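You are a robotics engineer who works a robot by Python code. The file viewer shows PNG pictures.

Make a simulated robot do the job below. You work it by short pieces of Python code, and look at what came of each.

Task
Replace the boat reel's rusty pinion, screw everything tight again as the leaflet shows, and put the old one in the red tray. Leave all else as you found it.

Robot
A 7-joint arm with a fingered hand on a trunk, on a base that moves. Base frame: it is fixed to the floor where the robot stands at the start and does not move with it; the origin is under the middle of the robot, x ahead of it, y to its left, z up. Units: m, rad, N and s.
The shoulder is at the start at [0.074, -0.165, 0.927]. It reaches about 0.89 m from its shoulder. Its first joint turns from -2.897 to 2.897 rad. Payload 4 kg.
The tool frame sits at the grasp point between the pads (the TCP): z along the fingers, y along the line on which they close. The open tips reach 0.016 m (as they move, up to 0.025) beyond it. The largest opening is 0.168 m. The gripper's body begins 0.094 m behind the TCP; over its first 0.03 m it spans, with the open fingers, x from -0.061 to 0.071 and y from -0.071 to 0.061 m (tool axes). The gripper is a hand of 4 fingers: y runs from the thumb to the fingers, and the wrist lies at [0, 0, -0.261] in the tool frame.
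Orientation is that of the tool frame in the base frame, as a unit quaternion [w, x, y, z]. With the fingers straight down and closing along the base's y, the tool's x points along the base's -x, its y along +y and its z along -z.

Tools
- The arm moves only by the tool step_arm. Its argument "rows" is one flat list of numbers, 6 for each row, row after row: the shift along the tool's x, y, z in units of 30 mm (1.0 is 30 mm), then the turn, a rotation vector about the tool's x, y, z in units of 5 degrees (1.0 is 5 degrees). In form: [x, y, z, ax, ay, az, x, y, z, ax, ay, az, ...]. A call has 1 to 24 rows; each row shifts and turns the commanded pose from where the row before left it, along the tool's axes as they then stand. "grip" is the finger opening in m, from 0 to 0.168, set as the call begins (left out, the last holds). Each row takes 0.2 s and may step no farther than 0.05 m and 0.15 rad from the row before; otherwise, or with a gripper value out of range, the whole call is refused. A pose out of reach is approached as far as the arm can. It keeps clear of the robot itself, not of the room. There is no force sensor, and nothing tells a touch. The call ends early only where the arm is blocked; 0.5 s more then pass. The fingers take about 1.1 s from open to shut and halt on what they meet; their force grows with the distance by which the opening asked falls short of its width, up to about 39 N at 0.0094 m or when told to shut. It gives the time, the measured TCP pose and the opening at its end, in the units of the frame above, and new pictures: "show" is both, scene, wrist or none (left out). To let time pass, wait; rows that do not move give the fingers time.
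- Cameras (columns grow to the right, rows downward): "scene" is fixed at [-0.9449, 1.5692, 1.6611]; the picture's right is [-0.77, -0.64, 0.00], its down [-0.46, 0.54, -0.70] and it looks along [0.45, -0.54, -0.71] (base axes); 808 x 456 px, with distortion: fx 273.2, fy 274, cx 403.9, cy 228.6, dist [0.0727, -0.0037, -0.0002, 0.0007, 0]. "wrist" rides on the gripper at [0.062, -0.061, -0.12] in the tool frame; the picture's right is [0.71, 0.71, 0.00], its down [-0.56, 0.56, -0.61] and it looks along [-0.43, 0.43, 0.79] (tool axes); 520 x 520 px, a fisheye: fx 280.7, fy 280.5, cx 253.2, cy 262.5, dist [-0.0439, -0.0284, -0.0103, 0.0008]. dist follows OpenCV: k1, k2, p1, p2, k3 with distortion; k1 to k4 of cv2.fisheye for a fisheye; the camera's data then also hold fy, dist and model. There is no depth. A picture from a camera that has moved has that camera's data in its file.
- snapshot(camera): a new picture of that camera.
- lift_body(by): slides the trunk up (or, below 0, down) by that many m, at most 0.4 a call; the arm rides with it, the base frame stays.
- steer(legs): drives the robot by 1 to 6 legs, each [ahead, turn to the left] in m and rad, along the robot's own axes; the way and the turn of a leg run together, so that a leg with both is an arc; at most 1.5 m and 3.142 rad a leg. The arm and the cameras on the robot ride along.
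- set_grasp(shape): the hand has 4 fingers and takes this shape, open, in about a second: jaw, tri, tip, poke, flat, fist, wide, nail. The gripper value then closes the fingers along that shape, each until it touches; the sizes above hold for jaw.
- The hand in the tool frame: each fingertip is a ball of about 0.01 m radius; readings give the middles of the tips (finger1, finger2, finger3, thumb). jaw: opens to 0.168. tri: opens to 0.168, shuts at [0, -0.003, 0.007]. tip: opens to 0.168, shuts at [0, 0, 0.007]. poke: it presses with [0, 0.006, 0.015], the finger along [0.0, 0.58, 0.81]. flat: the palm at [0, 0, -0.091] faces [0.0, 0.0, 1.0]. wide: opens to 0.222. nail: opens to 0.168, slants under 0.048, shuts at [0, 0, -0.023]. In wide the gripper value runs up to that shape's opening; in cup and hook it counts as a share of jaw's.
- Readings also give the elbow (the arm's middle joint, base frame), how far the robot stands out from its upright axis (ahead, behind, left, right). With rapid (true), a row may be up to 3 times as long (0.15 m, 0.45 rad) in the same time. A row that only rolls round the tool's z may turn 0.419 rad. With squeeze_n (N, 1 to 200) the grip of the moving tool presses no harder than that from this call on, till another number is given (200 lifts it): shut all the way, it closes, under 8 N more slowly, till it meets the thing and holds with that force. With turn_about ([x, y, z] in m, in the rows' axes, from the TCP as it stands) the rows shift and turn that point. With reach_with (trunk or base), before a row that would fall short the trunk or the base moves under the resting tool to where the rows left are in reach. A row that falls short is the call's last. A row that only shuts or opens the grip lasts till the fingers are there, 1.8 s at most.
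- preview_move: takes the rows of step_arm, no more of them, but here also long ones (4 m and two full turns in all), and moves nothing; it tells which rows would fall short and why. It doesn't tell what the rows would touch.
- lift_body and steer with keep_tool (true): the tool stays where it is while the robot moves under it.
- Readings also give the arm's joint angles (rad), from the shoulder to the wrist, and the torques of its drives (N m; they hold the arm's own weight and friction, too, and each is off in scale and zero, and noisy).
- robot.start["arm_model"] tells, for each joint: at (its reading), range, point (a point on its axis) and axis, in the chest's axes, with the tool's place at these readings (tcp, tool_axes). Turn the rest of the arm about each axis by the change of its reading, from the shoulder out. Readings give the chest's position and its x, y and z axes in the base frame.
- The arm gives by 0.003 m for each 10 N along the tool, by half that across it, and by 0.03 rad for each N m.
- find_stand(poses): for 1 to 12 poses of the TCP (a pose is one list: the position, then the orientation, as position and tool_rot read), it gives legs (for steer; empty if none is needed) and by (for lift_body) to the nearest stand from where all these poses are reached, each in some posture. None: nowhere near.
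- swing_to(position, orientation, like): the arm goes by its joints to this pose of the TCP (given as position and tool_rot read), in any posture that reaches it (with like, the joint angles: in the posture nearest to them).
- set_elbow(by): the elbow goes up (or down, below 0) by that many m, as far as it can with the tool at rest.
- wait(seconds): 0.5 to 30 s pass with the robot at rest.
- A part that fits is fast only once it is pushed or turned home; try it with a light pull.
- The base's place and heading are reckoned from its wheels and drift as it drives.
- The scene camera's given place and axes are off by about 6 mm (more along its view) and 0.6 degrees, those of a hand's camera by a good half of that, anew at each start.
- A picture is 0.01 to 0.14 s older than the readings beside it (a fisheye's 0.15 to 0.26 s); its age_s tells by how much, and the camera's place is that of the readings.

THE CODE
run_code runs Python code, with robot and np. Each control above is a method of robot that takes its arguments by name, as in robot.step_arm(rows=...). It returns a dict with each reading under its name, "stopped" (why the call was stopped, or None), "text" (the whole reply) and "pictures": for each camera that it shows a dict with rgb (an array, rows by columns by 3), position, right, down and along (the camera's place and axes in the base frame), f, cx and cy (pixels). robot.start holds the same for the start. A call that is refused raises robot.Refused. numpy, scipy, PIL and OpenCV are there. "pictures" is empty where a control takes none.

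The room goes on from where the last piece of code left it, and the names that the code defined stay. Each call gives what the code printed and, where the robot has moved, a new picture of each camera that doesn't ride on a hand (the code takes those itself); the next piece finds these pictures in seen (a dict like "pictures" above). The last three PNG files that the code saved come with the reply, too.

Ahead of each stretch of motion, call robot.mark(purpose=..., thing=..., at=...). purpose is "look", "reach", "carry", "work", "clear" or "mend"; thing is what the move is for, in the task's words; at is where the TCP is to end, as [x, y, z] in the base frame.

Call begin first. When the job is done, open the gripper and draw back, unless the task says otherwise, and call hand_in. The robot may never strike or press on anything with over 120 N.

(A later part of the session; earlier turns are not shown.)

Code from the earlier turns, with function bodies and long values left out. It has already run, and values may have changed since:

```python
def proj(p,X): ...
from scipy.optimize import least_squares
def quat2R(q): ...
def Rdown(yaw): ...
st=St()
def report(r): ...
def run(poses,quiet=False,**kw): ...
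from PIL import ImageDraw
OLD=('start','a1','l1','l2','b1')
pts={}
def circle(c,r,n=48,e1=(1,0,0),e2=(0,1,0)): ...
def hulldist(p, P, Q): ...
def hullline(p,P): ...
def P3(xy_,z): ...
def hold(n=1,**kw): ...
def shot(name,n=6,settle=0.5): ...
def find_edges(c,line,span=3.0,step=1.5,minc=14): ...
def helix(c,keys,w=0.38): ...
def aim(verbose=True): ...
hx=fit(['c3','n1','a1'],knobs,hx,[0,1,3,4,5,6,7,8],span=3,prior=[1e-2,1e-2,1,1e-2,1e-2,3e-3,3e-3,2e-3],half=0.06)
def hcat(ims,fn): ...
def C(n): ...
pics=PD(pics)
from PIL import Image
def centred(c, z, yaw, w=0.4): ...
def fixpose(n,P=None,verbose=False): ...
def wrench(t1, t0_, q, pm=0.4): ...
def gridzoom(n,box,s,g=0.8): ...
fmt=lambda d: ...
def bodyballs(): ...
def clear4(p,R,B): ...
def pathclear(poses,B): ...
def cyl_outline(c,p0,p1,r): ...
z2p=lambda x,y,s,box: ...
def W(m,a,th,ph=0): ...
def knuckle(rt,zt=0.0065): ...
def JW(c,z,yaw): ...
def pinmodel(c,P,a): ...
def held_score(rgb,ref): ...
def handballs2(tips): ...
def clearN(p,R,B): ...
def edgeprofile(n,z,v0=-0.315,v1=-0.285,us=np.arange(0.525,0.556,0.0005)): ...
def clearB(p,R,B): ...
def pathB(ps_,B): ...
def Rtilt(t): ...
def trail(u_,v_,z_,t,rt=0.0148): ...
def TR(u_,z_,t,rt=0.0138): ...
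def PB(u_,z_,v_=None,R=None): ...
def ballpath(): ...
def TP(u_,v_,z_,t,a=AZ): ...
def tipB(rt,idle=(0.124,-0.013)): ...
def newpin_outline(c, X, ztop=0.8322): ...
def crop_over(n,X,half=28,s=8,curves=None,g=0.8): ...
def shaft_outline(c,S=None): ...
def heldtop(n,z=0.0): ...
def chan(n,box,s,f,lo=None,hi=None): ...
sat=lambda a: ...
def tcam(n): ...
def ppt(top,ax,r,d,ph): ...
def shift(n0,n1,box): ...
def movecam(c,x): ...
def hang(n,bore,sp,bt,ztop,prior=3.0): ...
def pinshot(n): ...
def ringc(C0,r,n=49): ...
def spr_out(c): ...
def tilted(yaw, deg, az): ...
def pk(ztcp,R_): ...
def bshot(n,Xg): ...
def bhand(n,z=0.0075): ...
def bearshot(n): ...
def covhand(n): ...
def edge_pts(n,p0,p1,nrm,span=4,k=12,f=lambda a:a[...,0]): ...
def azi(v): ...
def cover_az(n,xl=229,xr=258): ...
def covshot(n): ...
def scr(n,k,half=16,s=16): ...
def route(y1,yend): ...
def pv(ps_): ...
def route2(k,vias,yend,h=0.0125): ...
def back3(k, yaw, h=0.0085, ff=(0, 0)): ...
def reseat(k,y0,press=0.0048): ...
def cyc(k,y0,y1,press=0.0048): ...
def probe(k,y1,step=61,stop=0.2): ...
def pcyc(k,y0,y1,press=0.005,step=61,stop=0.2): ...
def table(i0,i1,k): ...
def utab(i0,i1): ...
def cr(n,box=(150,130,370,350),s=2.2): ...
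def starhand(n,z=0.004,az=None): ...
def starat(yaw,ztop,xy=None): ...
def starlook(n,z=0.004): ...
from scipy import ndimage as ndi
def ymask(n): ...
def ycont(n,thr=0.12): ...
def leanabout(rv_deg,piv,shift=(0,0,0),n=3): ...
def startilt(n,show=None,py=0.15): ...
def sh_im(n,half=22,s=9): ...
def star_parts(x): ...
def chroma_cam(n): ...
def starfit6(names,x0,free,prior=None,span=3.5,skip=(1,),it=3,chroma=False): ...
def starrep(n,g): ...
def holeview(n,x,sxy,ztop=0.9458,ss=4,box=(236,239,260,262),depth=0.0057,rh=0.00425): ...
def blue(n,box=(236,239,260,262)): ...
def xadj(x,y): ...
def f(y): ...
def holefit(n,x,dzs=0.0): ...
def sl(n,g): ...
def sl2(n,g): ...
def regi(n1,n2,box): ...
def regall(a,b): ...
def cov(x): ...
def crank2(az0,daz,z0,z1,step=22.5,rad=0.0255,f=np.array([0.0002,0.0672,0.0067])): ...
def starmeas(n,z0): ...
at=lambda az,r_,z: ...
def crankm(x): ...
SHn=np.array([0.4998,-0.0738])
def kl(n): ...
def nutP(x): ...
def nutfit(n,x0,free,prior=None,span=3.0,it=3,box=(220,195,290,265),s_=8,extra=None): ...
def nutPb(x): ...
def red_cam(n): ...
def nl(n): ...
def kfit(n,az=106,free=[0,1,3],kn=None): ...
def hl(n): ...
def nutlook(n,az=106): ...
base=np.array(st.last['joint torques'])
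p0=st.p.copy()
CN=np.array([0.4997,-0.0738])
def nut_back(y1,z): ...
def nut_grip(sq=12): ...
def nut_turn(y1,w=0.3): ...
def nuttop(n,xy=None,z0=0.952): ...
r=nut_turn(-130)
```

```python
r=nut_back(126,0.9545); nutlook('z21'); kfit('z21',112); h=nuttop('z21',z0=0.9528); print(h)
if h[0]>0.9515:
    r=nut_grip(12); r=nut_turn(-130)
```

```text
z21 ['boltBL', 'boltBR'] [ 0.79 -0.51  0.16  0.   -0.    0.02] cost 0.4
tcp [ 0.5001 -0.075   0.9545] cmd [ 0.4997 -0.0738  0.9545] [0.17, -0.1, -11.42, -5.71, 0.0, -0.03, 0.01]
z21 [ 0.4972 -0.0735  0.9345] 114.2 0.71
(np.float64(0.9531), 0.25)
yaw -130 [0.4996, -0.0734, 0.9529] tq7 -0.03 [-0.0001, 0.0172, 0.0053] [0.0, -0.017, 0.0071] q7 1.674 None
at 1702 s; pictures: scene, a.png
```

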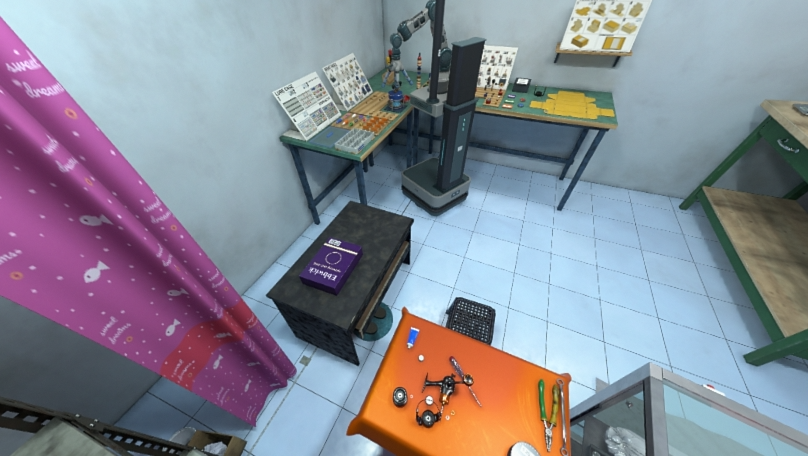

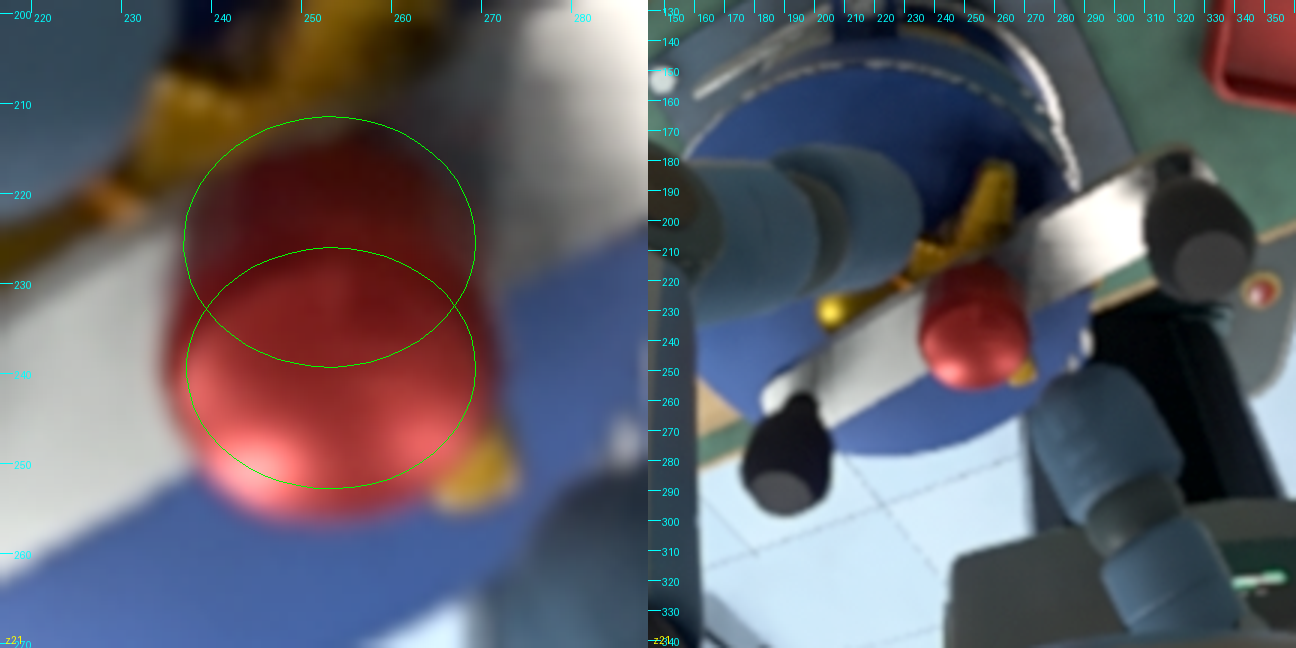

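```python
r=nut_back(126,0.9538); nutlook('z22'); kfit('z22',114); h=nuttop('z22',z0=0.9522); print(h)
for a,b in[('z20','z21'),('z21','z22')]: print(a,b,'nut',regi(a,b,[238,246,260,260]),'star',regi(a,b,[226,203,247,222]),regi(a,b,[266,247,279,259]))
if h[0]>0.9512:
    r=nut_grip(12); r=nut_turn(-136)
    nutlook('z23'); kfit('z23',108)
```

```text
z22 ['boltBL', 'boltBR', 'boltFR'] [ 0.92 -0.81 -0.03  0.   -0.01  0.02] cost 0.3
tcp [ 0.5006 -0.0762  0.9544] cmd [ 0.4997 -0.0738  0.9538] [-0.13, -0.02, -12.78, -5.57, -0.02, -0.03, 0.0]
z22 [ 0.5027 -0.0745  0.9345] 114.0 0.63
(np.float64(0.9527), 0.23)
z20 z21 nut [-1.47 -0.03  1.  ] star [-0.06  0.35  1.15] [-0.17  0.19  1.01]
z21 z22 nut [-1.54  0.52  0.99] star [ 0.26 -0.77  0.98] [-0.88  0.65  0.97]
yaw -136 [0.5009, -0.0711, 0.9524] tq7 0.04 [0.0003, 0.0162, 0.0063] [0.0009, -0.0166, 0.0058] q7 1.773 None
z23 ['boltBL', 'boltFL'] [ 0.52 -1.4   0.4   0.    0.   -0.02] cost 0.9
tcp [ 0.5012 -0.0729  0.953 ] cmd [ 0.4997 -0.0738  0.9538] [1.95, 0.4, -15.9, -3.77, 0.13, 1.46, 0.01]
z23 [ 0.4993 -0.0705  0.9345] 106.5 0.39
at 1715 s; pictures: scene, a.png
```

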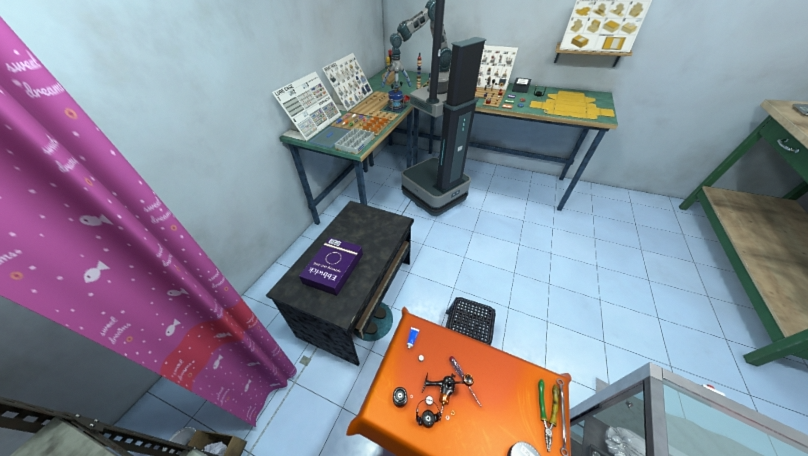

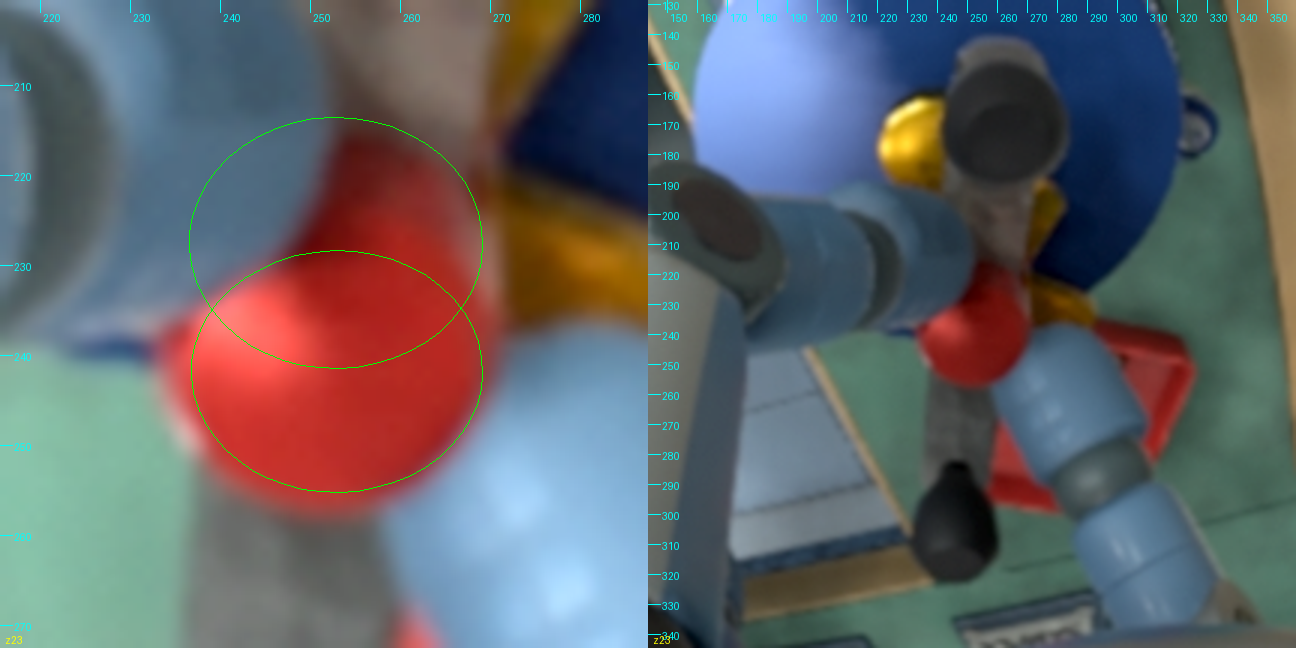

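```python
def edge_y(n,x0,x1,y0,y1,fn):
    a=np.asarray(pics[n]['rgb'],float); s=fn(a[y0:y1,x0:x1]); yy=np.arange(y0,y1); out=[]
    for k in range(s.shape[1]):
        v=s[:,k]; v=(v-v[-1])/(v[0]-v[-1]); out.append(y0-0.5+np.clip(v,0,1).sum())
    return np.array(out)
for n in['z20','z21','z22']:
    e=edge_y(n,242,264,252,262,lambda a:a[...,0]-a[...,2]); p=np.polyfit(np.arange(242,264),e,2); xm=-p[1]/2/p[0]
    print(n,'nut far edge',round(xm,2),round(np.polyval(p,xm),2),'model',np.round(proj(C(n),P3(SHn,0.95)),2))
for a,b in[('z20','z21'),('z20','z22')]: print(a,b,'star arm',regi(a,b,[250,176,274,196]),'cover edge',regi(a,b,[215,272,262,284]),'near edge',regi(a,b,[195,143,250,155]),'bolt',regi(a,b,[144,147,158,159]))
hcat([gridzoom(n,[205,170,295,270],7,g=0.7) for n in['z20','z21','z22']],'a.png')
```

```text
z20 nut far edge 254.22 256.26 model [255.11 239.84]
z21 nut far edge 252.72 256.27 model [253.32 240.36]
z22 nut far edge 251.29 256.71 model [251.25 241.54]
z20 z21 star arm [-0.72  0.01  1.09] cover edge [-0.01  0.25  1.01] near edge [-0.13 -0.02  1.03] bolt [-1.14 -0.13  1.  ]
z20 z22 star arm [-2.71  2.09  1.05] cover edge [-0.03  0.62  1.01] near edge [0.01 0.69 1.05] bolt [-2.1   0.02  0.97]
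at 1715 s; pictures: a.png
```

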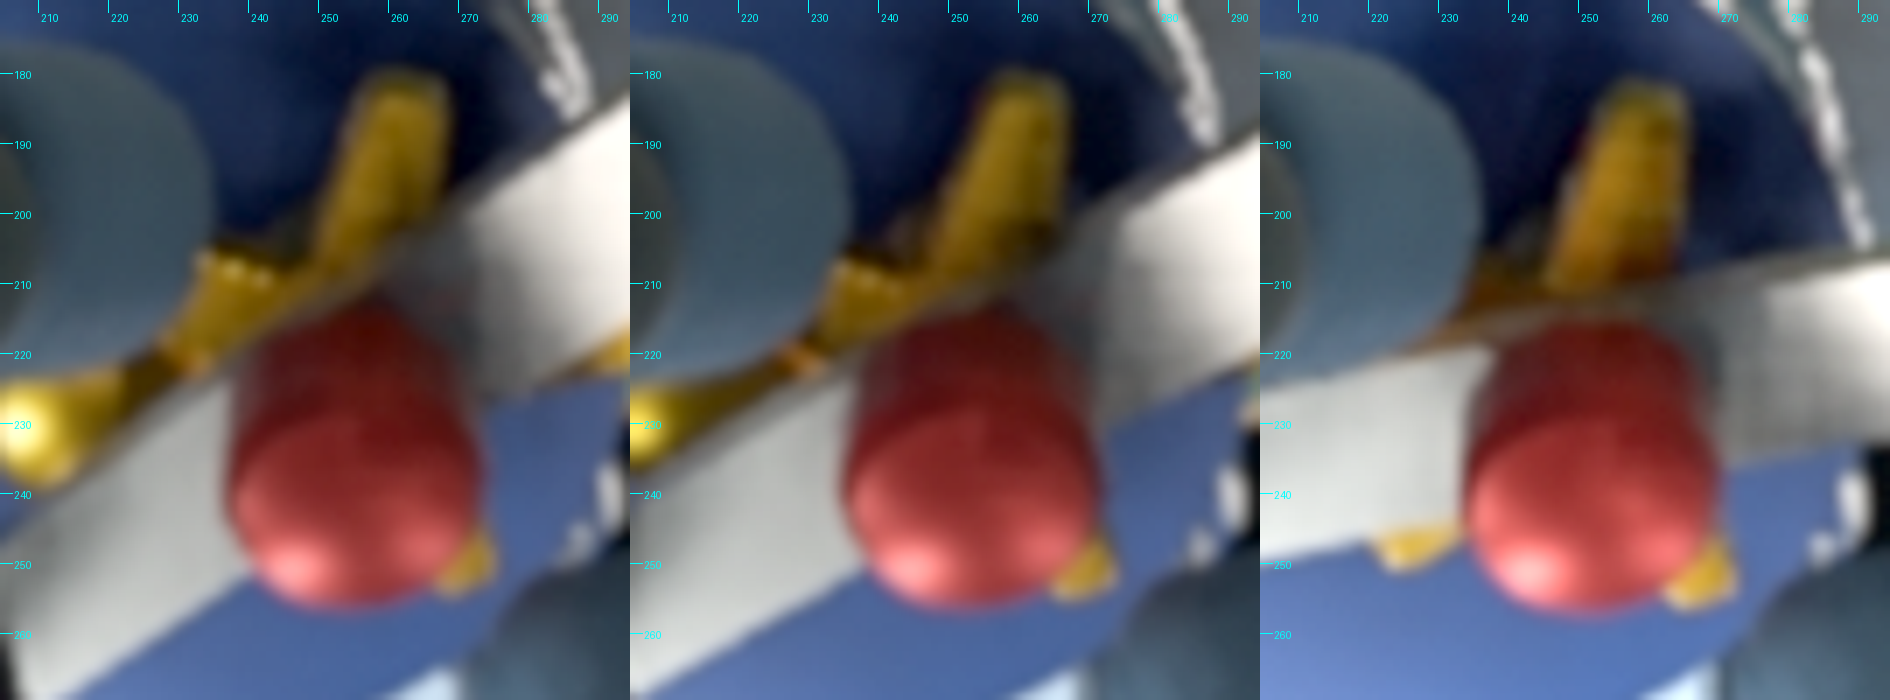

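```python
def crankaz(n):
    # direction of the crank from the dark knobs
    c=C(n); a=np.asarray(pics[n]['rgb'],float); out=[]
    for az in np.arange(0,180,1.0):
        s=0
        for k in(0,180):
            d=np.array([np.cos(np.radians(az+k)),np.sin(np.radians(az+k)),0]); X=P3(SHn,0.955)+0.0438*d
            P=np.array([X+0.0075*np.array([np.cos(t),np.sin(t),0])*rr for t in np.linspace(0,6.28,12,endpoint=False) for rr in(0.5,1)]); q=proj(c,P)
            v=np.stack([ndi.map_coordinates(a[...,j],[q[:,1],q[:,0]],order=1) for j in range(3)],1); s+=np.mean(np.minimum(v.max(1)+3*np.abs(v[:,2]-v[:,0]),140))
        out.append(s)
    return int(np.argmin(ndi.gaussian_filter1d(out,2,mode='wrap')))
print([(n,crankaz(n)) for n in['z14','z18','z20','z21','z22','z23']])
r=nut_back(126,0.9538); nutlook('z24'); h=nuttop('z24',z0=0.9515); print(h,crankaz('z24'))
if h[0]>0.9508:
    r=nut_grip(12)
    for y in(40,-45,-119):
        r=nut_turn(y)
        if abs(r['joint torques'][6])>0.15 or r['stopped']: break
    nutlook('z25'); print(crankaz('z25'))
```

```text
[('z14', 61), ('z18', 132), ('z20', 118), ('z21', 114), ('z22', 94), ('z23', 84)]
z24 ['boltBL', 'boltBR', 'boltFR'] [ 1.06 -1.44  0.26 -0.01  0.    0.03] cost 0.9
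tcp [ 0.5001 -0.0746  0.9545] cmd [ 0.4997 -0.0738  0.9538] [0.35, 0.14, -12.16, -5.5, 0.01, -0.06, 0.01]
(np.float64(0.9519), 0.22) 84
yaw 40 [0.4995, -0.0728, 0.9526] tq7 0.01 [-0.0003, 0.0173, 0.0063] [0.0004, -0.0164, 0.0065] q7 -1.248 None
yaw -45 [0.4976, -0.0733, 0.9545] tq7 0.04 [-0.0003, 0.0173, 0.0063] [0.0001, -0.0146, 0.0059] q7 0.227 None
yaw -119 [0.4992, -0.0717, 0.9541] tq7 0.02 [0.0002, 0.0174, 0.0059] [0.0003, -0.0165, 0.0069] q7 1.491 None
z25 ['boltBL', 'boltFL'] [ 0.41 -2.18  0.16 -0.    0.   -0.03] cost 0.9
tcp [ 0.4992 -0.074   0.9539] cmd [ 0.4997 -0.0738  0.9538] [1.08, 1.69, -17.17, -6.32, 0.55, 0.09, -0.01]
108
at 1729 s; pictures: scene, a.png
```

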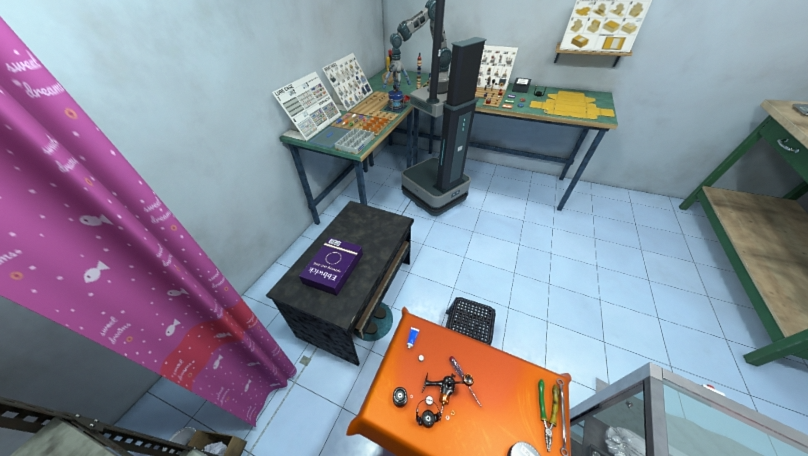

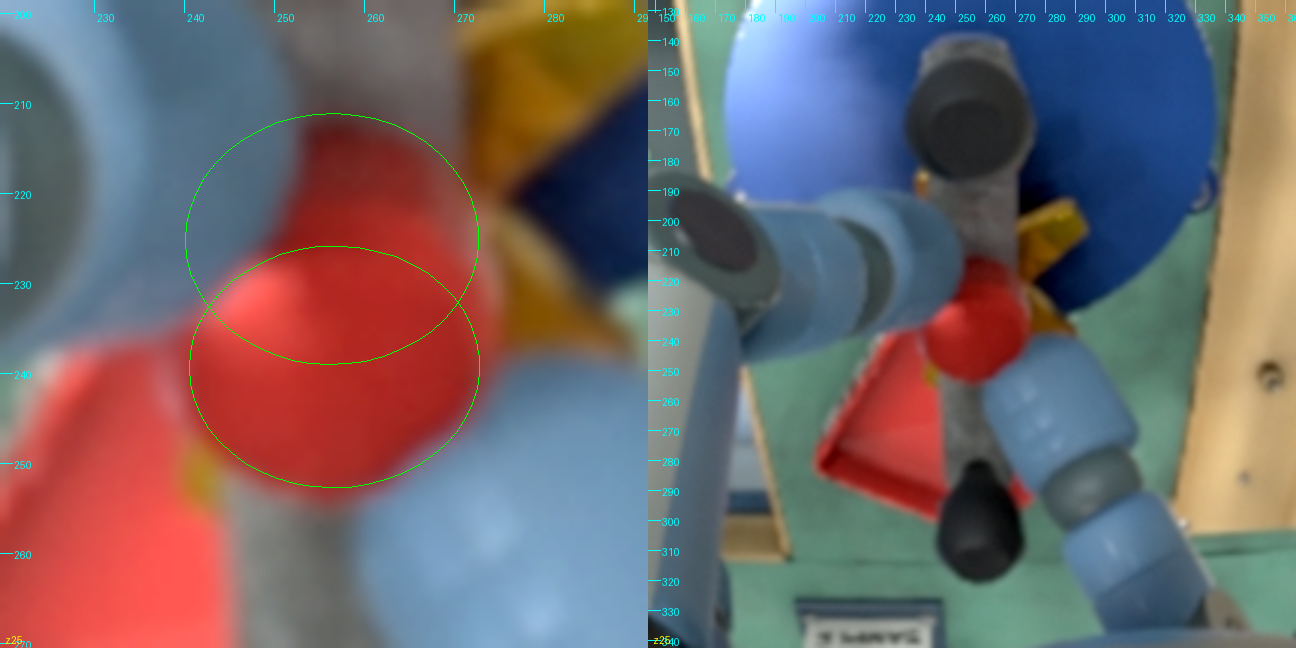

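```python
def short_stroke(z,ya=-30,yb=-114,sq=14,seg=1):
    aim(False); hold(grip=0.036,quiet=True)
    r=run(centred(CN,z,ya,w=0.38),quiet=True); st.yaw=ya
    r=nut_grip(sq)
    for y in np.linspace(ya,yb,seg+1)[1:]:
        r=nut_turn(float(y),w=0.25)
        if abs(r['joint torques'][6])>0.15 or r['stopped']: return True
    return False
for i in range(2):
    if short_stroke(0.9532): break
nutlook('z26'); print(crankaz('z26'),nuttop('z25',z0=0.951),nuttop('z26',z0=0.951))
```

```text
yaw -114.0 [0.4993, -0.074, 0.9518] tq7 0.03 [0.0, 0.0165, 0.0064] [0.0004, -0.0164, 0.0062] q7 1.412 None
yaw -114.0 [0.4973, -0.0722, 0.952] tq7 0.09 [-0.0001, 0.0183, 0.0057] [-0.0004, -0.0164, 0.0061] q7 1.403 None
z26 ['boltBL', 'boltFL'] [ 1.17 -2.08  0.3   0.   -0.   -0.05] cost 1.8
tcp [ 0.4985 -0.0746  0.9527] cmd [ 0.4997 -0.0738  0.9532] [0.67, 1.41, -18.92, -7.88, 0.62, -0.47, 0.05]
109 (np.float64(0.9509), 0.24) (np.float64(0.9501), 0.4)
at 1744 s; pictures: scene, a.png
```

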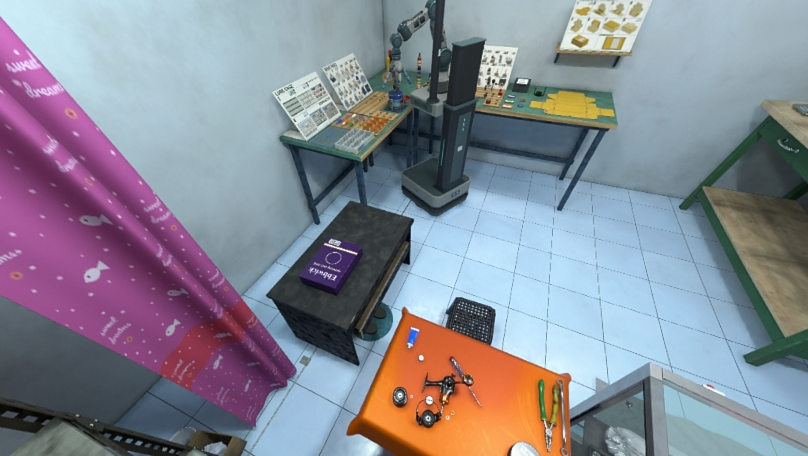

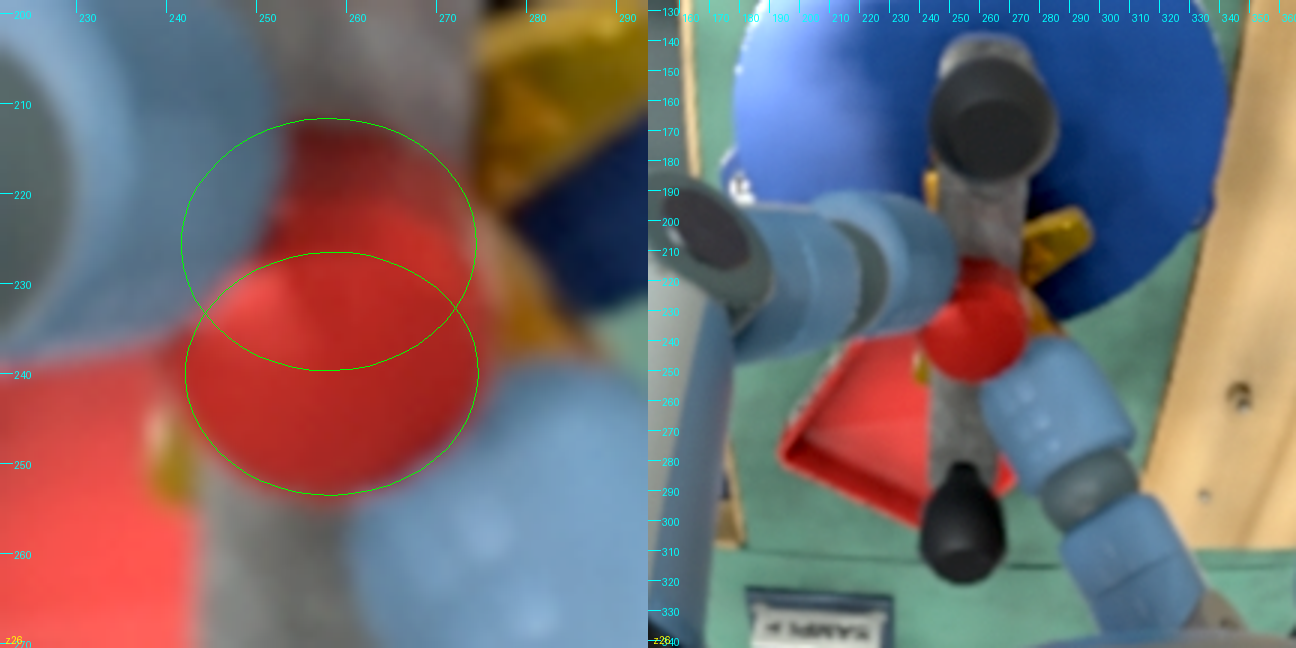

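```python
t=short_stroke(0.9522,ya=-32,yb=-112,sq=18,seg=4); print(t,st.last['joint torques'])
nutlook('z27'); print(crankaz('z27'),nuttop('z27',z0=0.95))
```

```text
yaw -52.0 [0.5004, -0.0744, 0.9514] tq7 0.07 [0.0, 0.017, 0.0073] [0.0, -0.0159, 0.005] q7 0.33 None
yaw -72.0 [0.5003, -0.0747, 0.9514] tq7 0.01 [-0.0004, 0.0158, 0.007] [0.0004, -0.0168, 0.0065] q7 0.674 None
yaw -92.0 [0.4995, -0.0767, 0.9522] tq7 0.09 [-0.0001, 0.0163, 0.0056] [-0.0003, -0.0158, 0.0056] q7 1.023 None
yaw -112.0 [0.4985, -0.0745, 0.9512] tq7 0.19 [0.0003, 0.0165, 0.0069] [0.0001, -0.0169, 0.0062] q7 1.363 None
True [0.95, 0.75, -16.37, -6.8, 0.57, -0.38, 0.19]
z27 ['boltBL', 'boltFL'] [ 0.22 -1.62  0.24  0.    0.   -0.03] cost 0.7
tcp [ 0.4988 -0.0763  0.9514] cmd [ 0.4997 -0.0738  0.9522] [0.56, 1.43, -16.42, -7.06, 0.53, -0.47, 0.18]
108 (np.float64(0.9501), 0.61)
at 1754 s; pictures: scene, a.png
```

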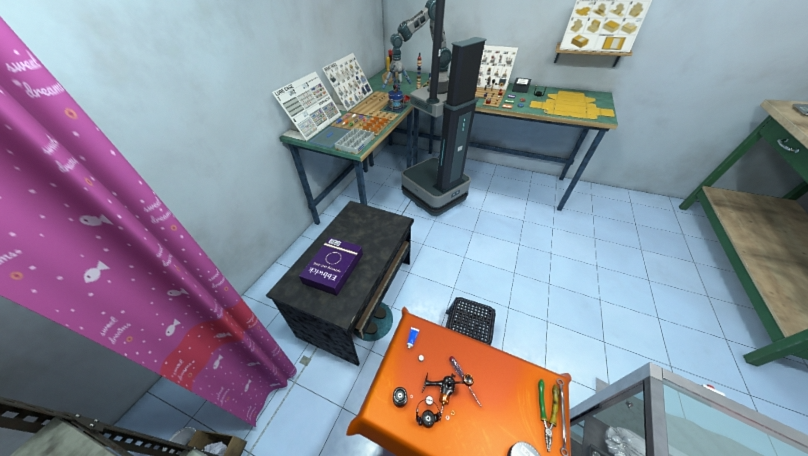

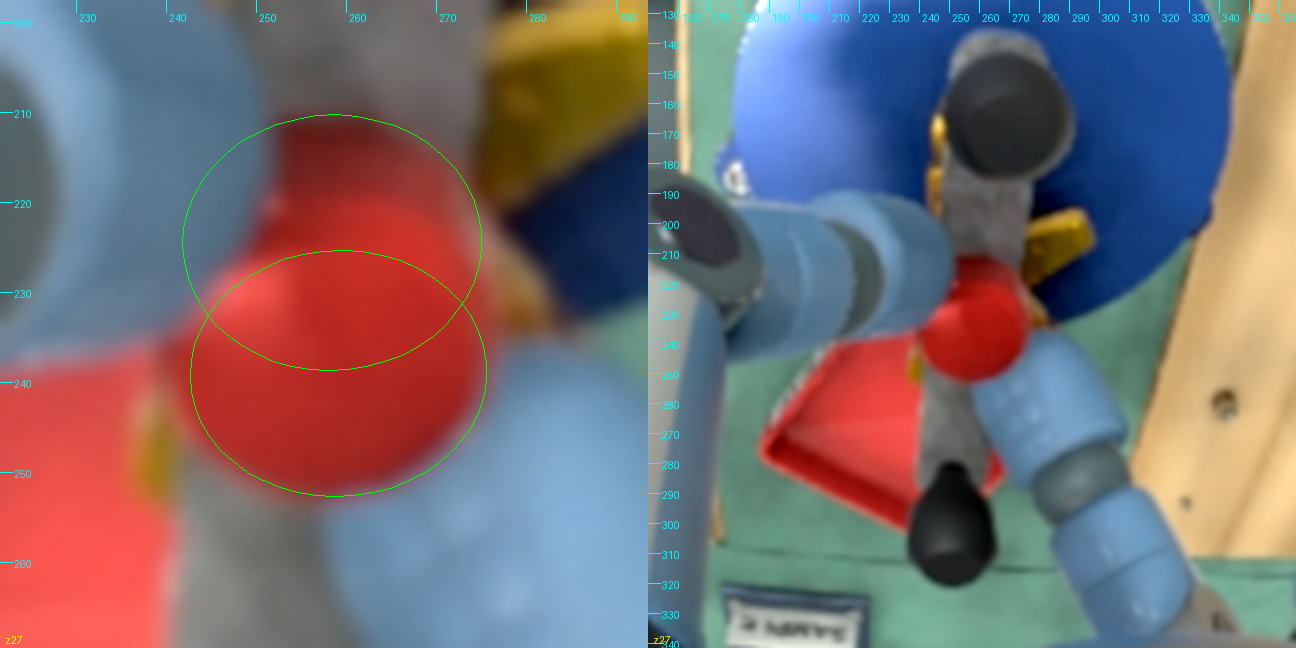

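```python
aim(False); hold(grip=0.036,quiet=True)
r=run(centred(CN,0.9518,-36,w=0.38),quiet=True); st.yaw=-36
r=nut_grip(30); print(r['fingertips'][1],r['fingertips'][3],r['joint torques'],r['position'])
shot('z28',settle=0)
for y in(-46,-56,-66,-76):
    r=nut_turn(y,w=0.12); print('    meas yaw',round(azi(-quat2R(r['tool_rot'])[:,0]),1),r['joint torques'])
    if abs(r['joint torques'][6])>0.65 or r['stopped']: break
nutlook('z29'); print(crankaz('z29'),nuttop('z29',z0=0.95))
```

```text
[0.0004, 0.0167, 0.0063] [0.0006, -0.0152, 0.0051] [0.26, 0.19, -15.29, -5.96, -0.12, 0.49, 0.02] [0.5004, -0.0735, 0.9496]
yaw -46 [0.5001, -0.0737, 0.9494] tq7 0.09 [0.0004, 0.0167, 0.0063] [0.0006, -0.0152, 0.0051] q7 0.232 None
    meas yaw -45.8 [0.93, -0.76, -15.32, -5.36, -0.14, 0.51, 0.09]
yaw -56 [0.5, -0.0735, 0.9497] tq7 0.13 [0.0004, 0.0167, 0.0063] [-0.0001, -0.0164, 0.0053] q7 0.405 None
    meas yaw -55.5 [-1.01, -1.08, -18.15, -7.83, -0.28, 0.04, 0.13]
yaw -66 [0.5003, -0.0735, 0.9499] tq7 0.18 [0.0004, 0.0167, 0.0063] [-0.0001, -0.0164, 0.0064] q7 0.572 None
    meas yaw -65.3 [-0.08, 0.0, -19.18, -9.08, 0.04, -0.46, 0.18]
yaw -76 [0.501, -0.0752, 0.9511] tq7 0.09 [0.0007, 0.015, 0.0059] [-0.0001, -0.0164, 0.0064] q7 0.749 None
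    meas yaw -75.7 [-1.56, -1.07, -18.7, -9.45, -0.86, -0.79, 0.09]
z29 ['boltFL', 'T3'] [ 0.28 -1.01 -0.58 -0.01  0.02  0.05] cost 1.2
tcp [ 0.5011 -0.0781  0.9505] cmd [ 0.4997 -0.0738  0.9518] [-3.08, -2.25, -18.98, -9.95, -1.34, -0.98, -0.03]
107 (np.float64(0.9494), 0.44)
at 1763 s; pictures: scene, a.png
```

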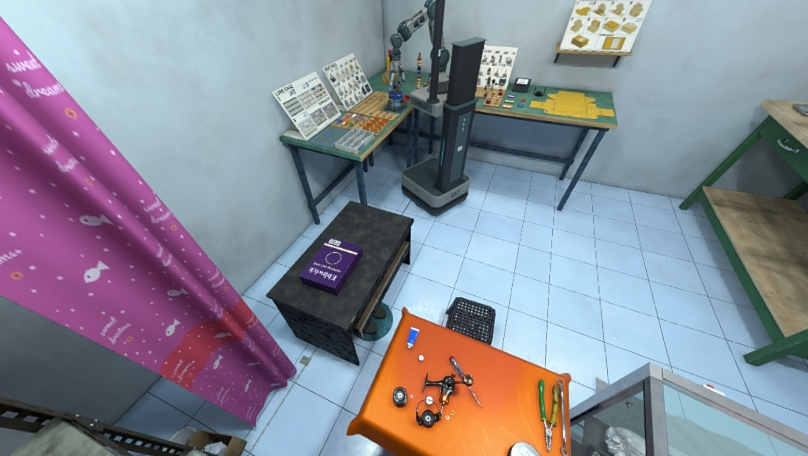

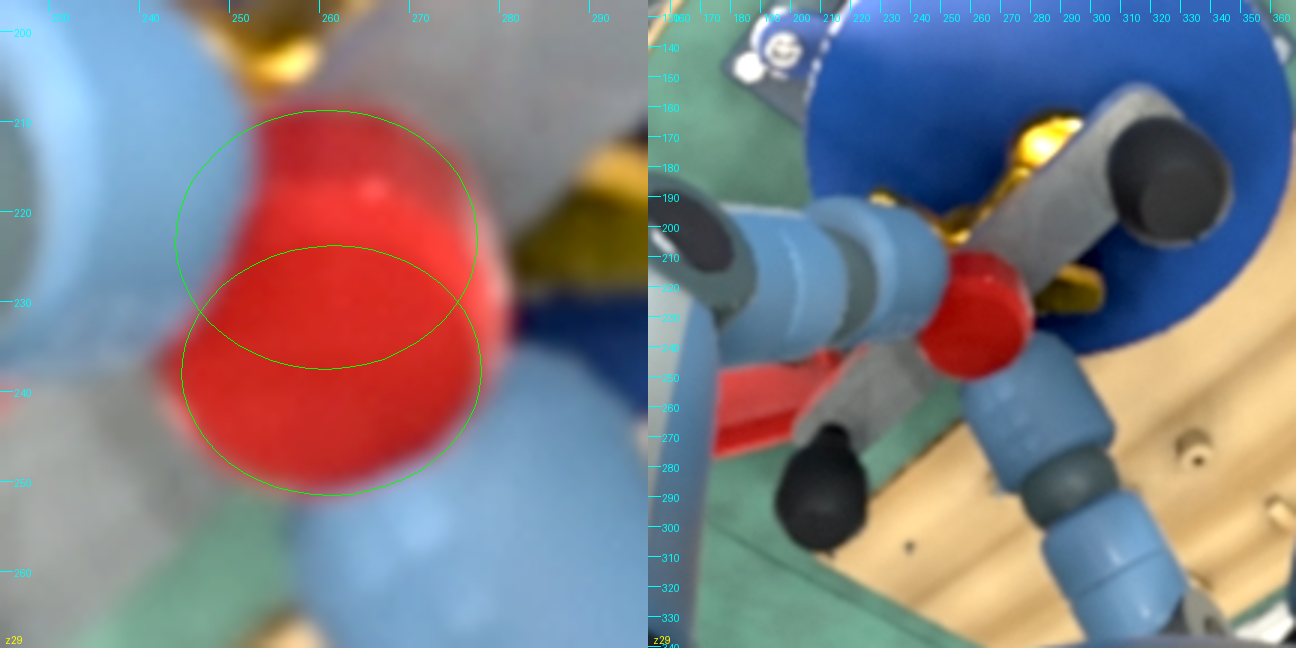

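```python
fixpose('z28')
def nutprofile(n,zb=0.9355,xy=None):
    c=C(n); a=np.asarray(pics[n]['rgb'],float); s=(a[...,0]-a[...,1])
    xy=SHn if xy is None else xy
    th=np.radians(azi(c['position']-P3(xy,0))+np.arange(-100,101,2.0)); rr=np.linspace(0.006,0.014,81)
    X=np.stack([xy[0]+rr[None]*np.cos(th)[:,None],xy[1]+rr[None]*np.sin(th)[:,None],np.full((len(th),len(rr)),zb)],-1)
    q=proj(c,X.reshape(-1,3)).reshape(len(th),len(rr),2); v=np.stack([ndi.map_coordinates(a[...,k],[q[...,1],q[...,0]],order=3) for k in range(3)],-1)
    return th,rr,v
ims=[]
for n in['z25','z26','z27','z28','z29']:
    im=gridzoom(n,[234,202,286,258],7,g=0.8); ImageDraw.Draw(im).text((5,370),n,fill='yellow'); ims.append(im)
hcat(ims,'a.png')
ims=[gridzoom(n,[228,200,284,260],8,g=0.8) for n in['n1','n5','n8','n16']]; hcat(ims,'b.png')
```

```text
at 1763 s; pictures: a.png, b.png
```

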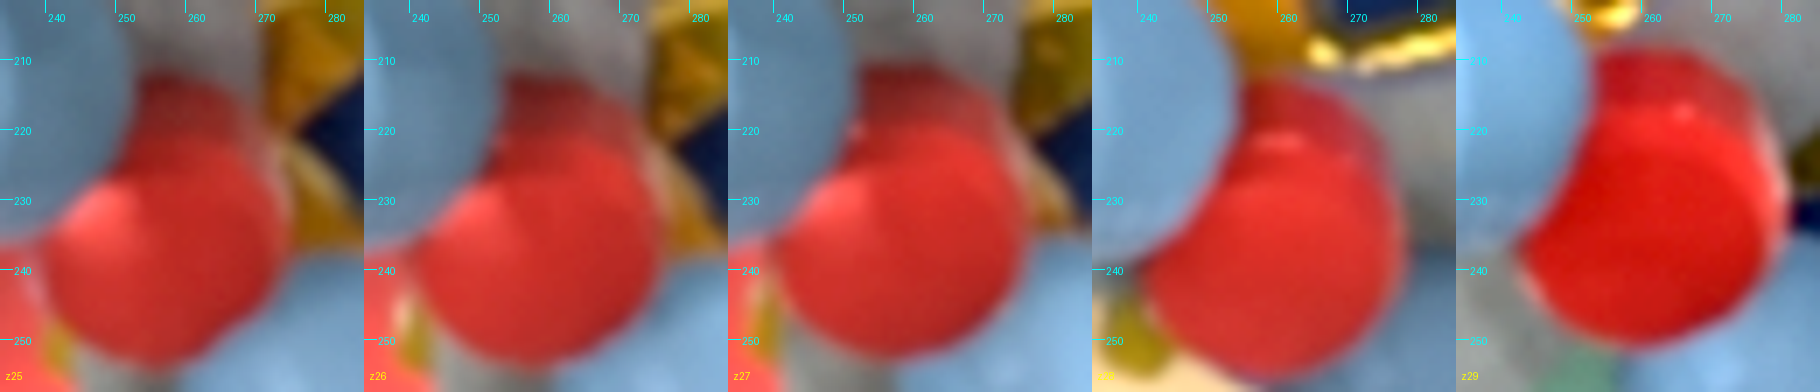

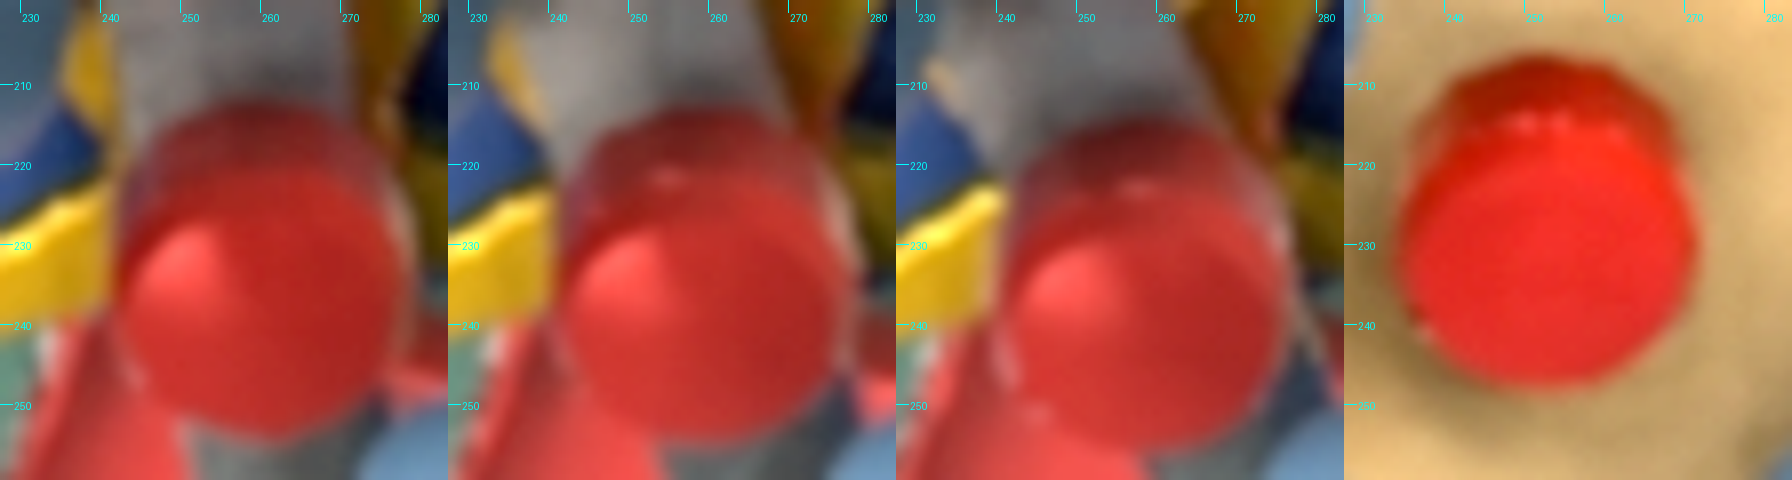

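```python
def flutes(n,zb,xy,lo=-70,hi=70):
    c=C(n); a=np.asarray(pics[n]['rgb'],float); az0=azi(c['position']-P3(xy,0))
    th=np.radians(az0+np.arange(lo,hi+0.1,2.0)); rr=np.linspace(0.007,0.013,61)
    X=np.stack([xy[0]+rr[None]*np.cos(th)[:,None],xy[1]+rr[None]*np.sin(th)[:,None],np.full((len(th),len(rr)),zb)],-1)
    q=proj(c,X.reshape(-1,3)).reshape(len(th),len(rr),2); v=ndi.map_coordinates(a[...,1],[q[...,1],q[...,0]],order=3)
    g=ndi.gaussian_filter1d(v,4,axis=1,order=1,mode='nearest'); i=np.clip(g[:,5:-5].argmax(1)+5,6,54)
    e=np.array([rr[k]+0.0001*0.5*(gg[k-1]-gg[k+1])/(gg[k-1]-2*gg[k]+gg[k+1]) for k,gg in zip(i,g)])*1000
    t=np.degrees(th); res=e-np.polyval(np.polyfit(t-az0,e,3),t-az0); return t,e,res
def plot_rows(D,fn):
    im=Image.new('RGB',(1500,130*len(D)),'white'); d=ImageDraw.Draw(im)
    for j,(n,(t,e,res)) in enumerate(D):
        y0=130*j+65; d.text((2,y0-60),n,fill='black')
        for a in range(0,361,30): d.line([(a*4,y0-55),(a*4,y0+55)],fill=(220,220,220)); d.text((a*4+2,y0+45),str(a),fill='gray')
        d.line([((a%360)*4,y0-r_*120) for a,r_ in zip(t,res)],fill='red',width=2)
    im.save(fn)
D=[]
c=C('n16'); X=c['tcp']+c['Rt']@np.array([0.0012,-0.0033,0]); D.append(('n16',flutes('n16',0.8075,X[:2])))
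D.append(('z9',flutes('z9',0.8075,np.array([0.7392,-0.1834]),-60,60)))
for n in['n1','n5']: D.append((n,flutes(n,0.9355,hx[:2],-55,55)))
for n in['z25','z26','z27','z28','z29']: D.append((n,flutes(n,0.9358,SHn,-62,12)))
plot_rows(D,'a.png')
for n,(t,e,res) in D:
    out=[]
    for k in(10,12,14,16):
        A=np.stack([np.cos(np.radians(k*t)),np.sin(np.radians(k*t))],1); w=np.linalg.lstsq(A,np.clip(res,-.4,.4),rcond=None)[0]; out.append((k,round(float(np.hypot(*w)),2),round(float(np.degrees(np.arctan2(w[1],w[0]))/k%(360/k)),1)))
    print(n,out)
```

```text
n16 [(10, 0.08, 15.4), (12, 0.14, 7.2), (14, 0.03, 24.4), (16, 0.05, 11.1)]
z9 [(10, 0.06, 9.3), (12, 0.06, 28.2), (14, 0.13, 17.3), (16, 0.12, 11.5)]
n1 [(10, 0.04, 3.6), (12, 0.14, 17.7), (14, 0.09, 1.1), (16, 0.12, 5.0)]
n5 [(10, 0.15, 30.9), (12, 0.14, 15.1), (14, 0.08, 5.5), (16, 0.05, 7.2)]
z25 [(10, 0.18, 34.7), (12, 0.13, 12.2), (14, 0.04, 24.2), (16, 0.03, 16.8)]
z26 [(10, 0.22, 14.5), (12, 0.08, 0.3), (14, 0.16, 19.5), (16, 0.21, 4.9)]
z27 [(10, 0.13, 30.1), (12, 0.15, 10.0), (14, 0.11, 21.0), (16, 0.04, 5.5)]
z28 [(10, 0.37, 26.1), (12, 0.33, 20.1), (14, 0.19, 17.0), (16, 0.1, 15.6)]
z29 [(10, 0.19, 21.0), (12, 0.23, 9.0), (14, 0.18, 1.4), (16, 0.12, 20.6)]
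at 1763 s; pictures: a.png
```

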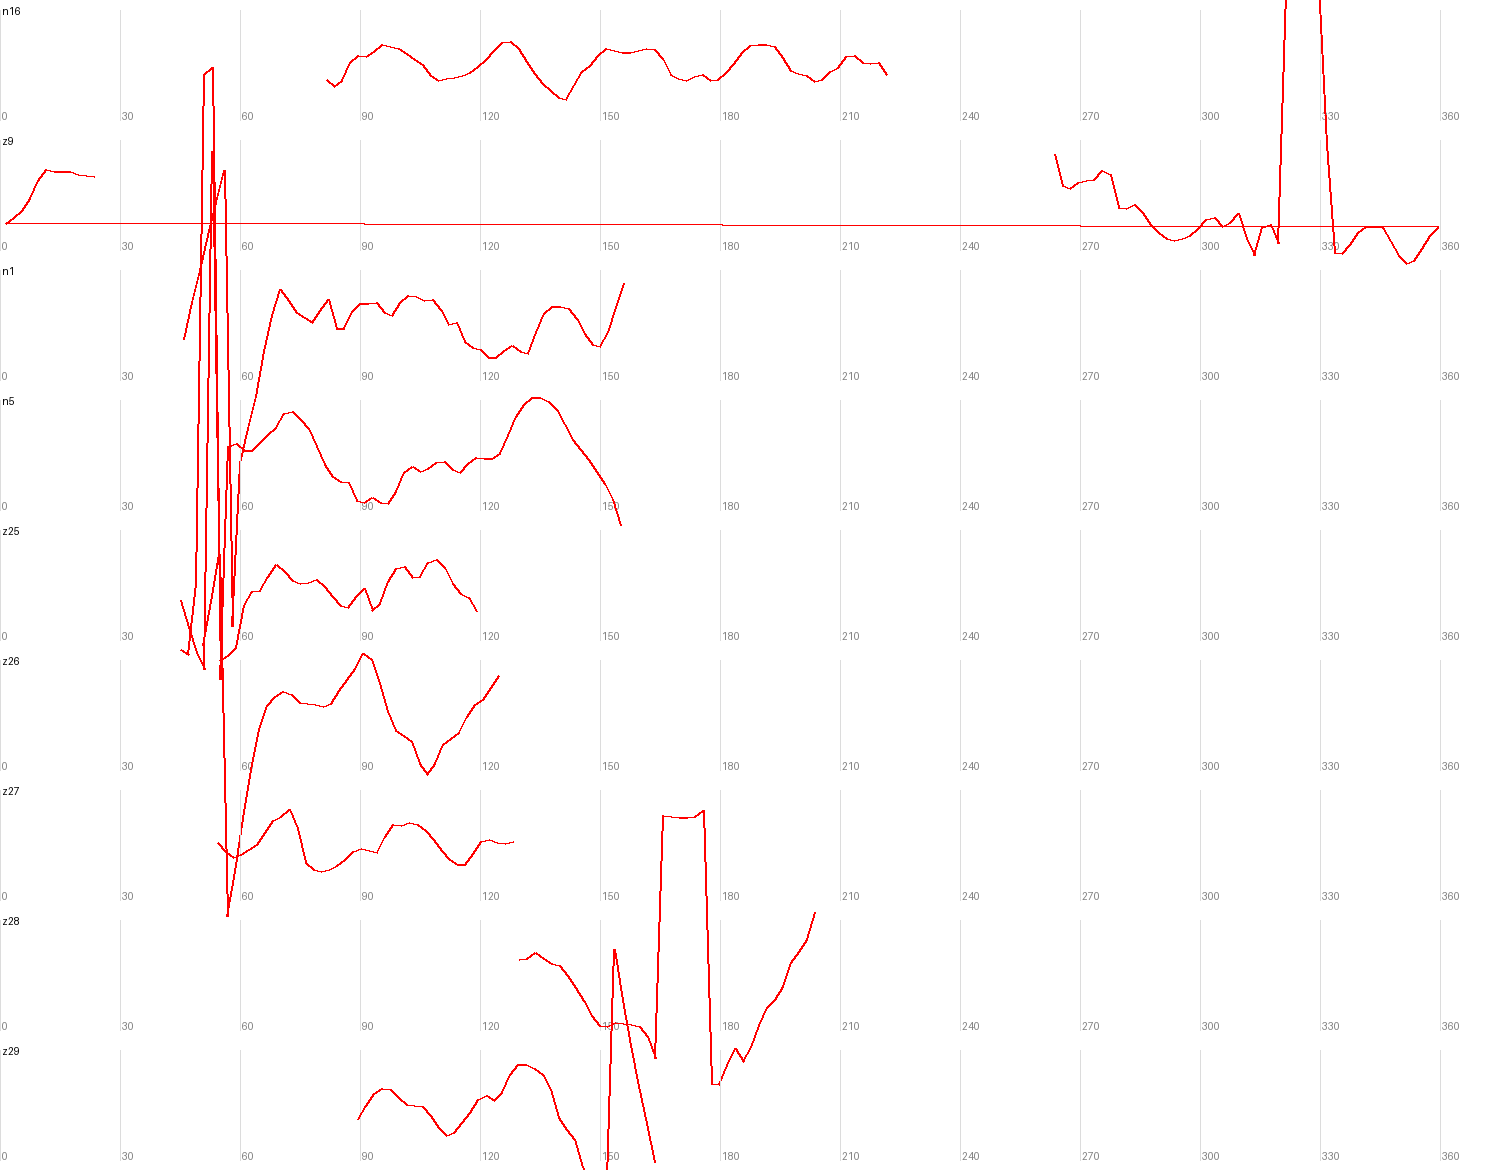

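```python
r=hold(grip=0.036,quiet=True); aim(True)
r=run([(P3(CN,0.9518),Rdown(-76))],quiet=True)
shot('z30',n=12); fixpose('z30',verbose=True); c=C('z30'); print(c['tcp'],st.last['joint torques'],crankaz('z30'),nuttop('z30',z0=0.9495),np.round((P3(SHn,0.945)-c['tcp'])@c['Rt']*1000,1))
def flu(n,lo=-62,hi=62,zb=0.9352,xy=None):
    t,e,res=flutes(n,zb,SHn if xy is None else xy,lo,hi); return n,(t,e,res)
def phase(D):
    n,(t,e,res)=D; A=np.stack([np.cos(np.radians(12*t)),np.sin(np.radians(12*t))],1); w=np.linalg.lstsq(A,np.clip(res,-.3,.3),rcond=None)[0]; return n,round(float(np.hypot(*w)),2),round(float(np.degrees(np.arctan2(w[1],w[0]))/12%30),1)
D=[flu('z30',-60,2),flu('z29',-60,0),flu('z27',-60,10)]; plot_rows(D,'a.png'); print([phase(d) for d in D])
gridzoom('z30',[226,200,286,262],14,g=0.8).save('b.png')
```

```text
aim-tracked mm [0.4 0.3 0.1]
z30 ['boltFL', 'T1', 'T3'] [ 0.09 -1.06 -0.01 -0.01 -0.    0.1 ] cost 2.7
[ 0.5005 -0.0746  0.9525] [0.13, -0.09, -14.28, -5.45, -0.08, 0.02, 0.0] 107 (np.float64(0.9496), 0.13) [ 1.  -0.5  7.5]
[('z30', 0.13, 7.3), ('z29', 0.12, 9.9), ('z27', 0.16, 9.0)]
at 1766 s; pictures: scene, a.png, b.png
```

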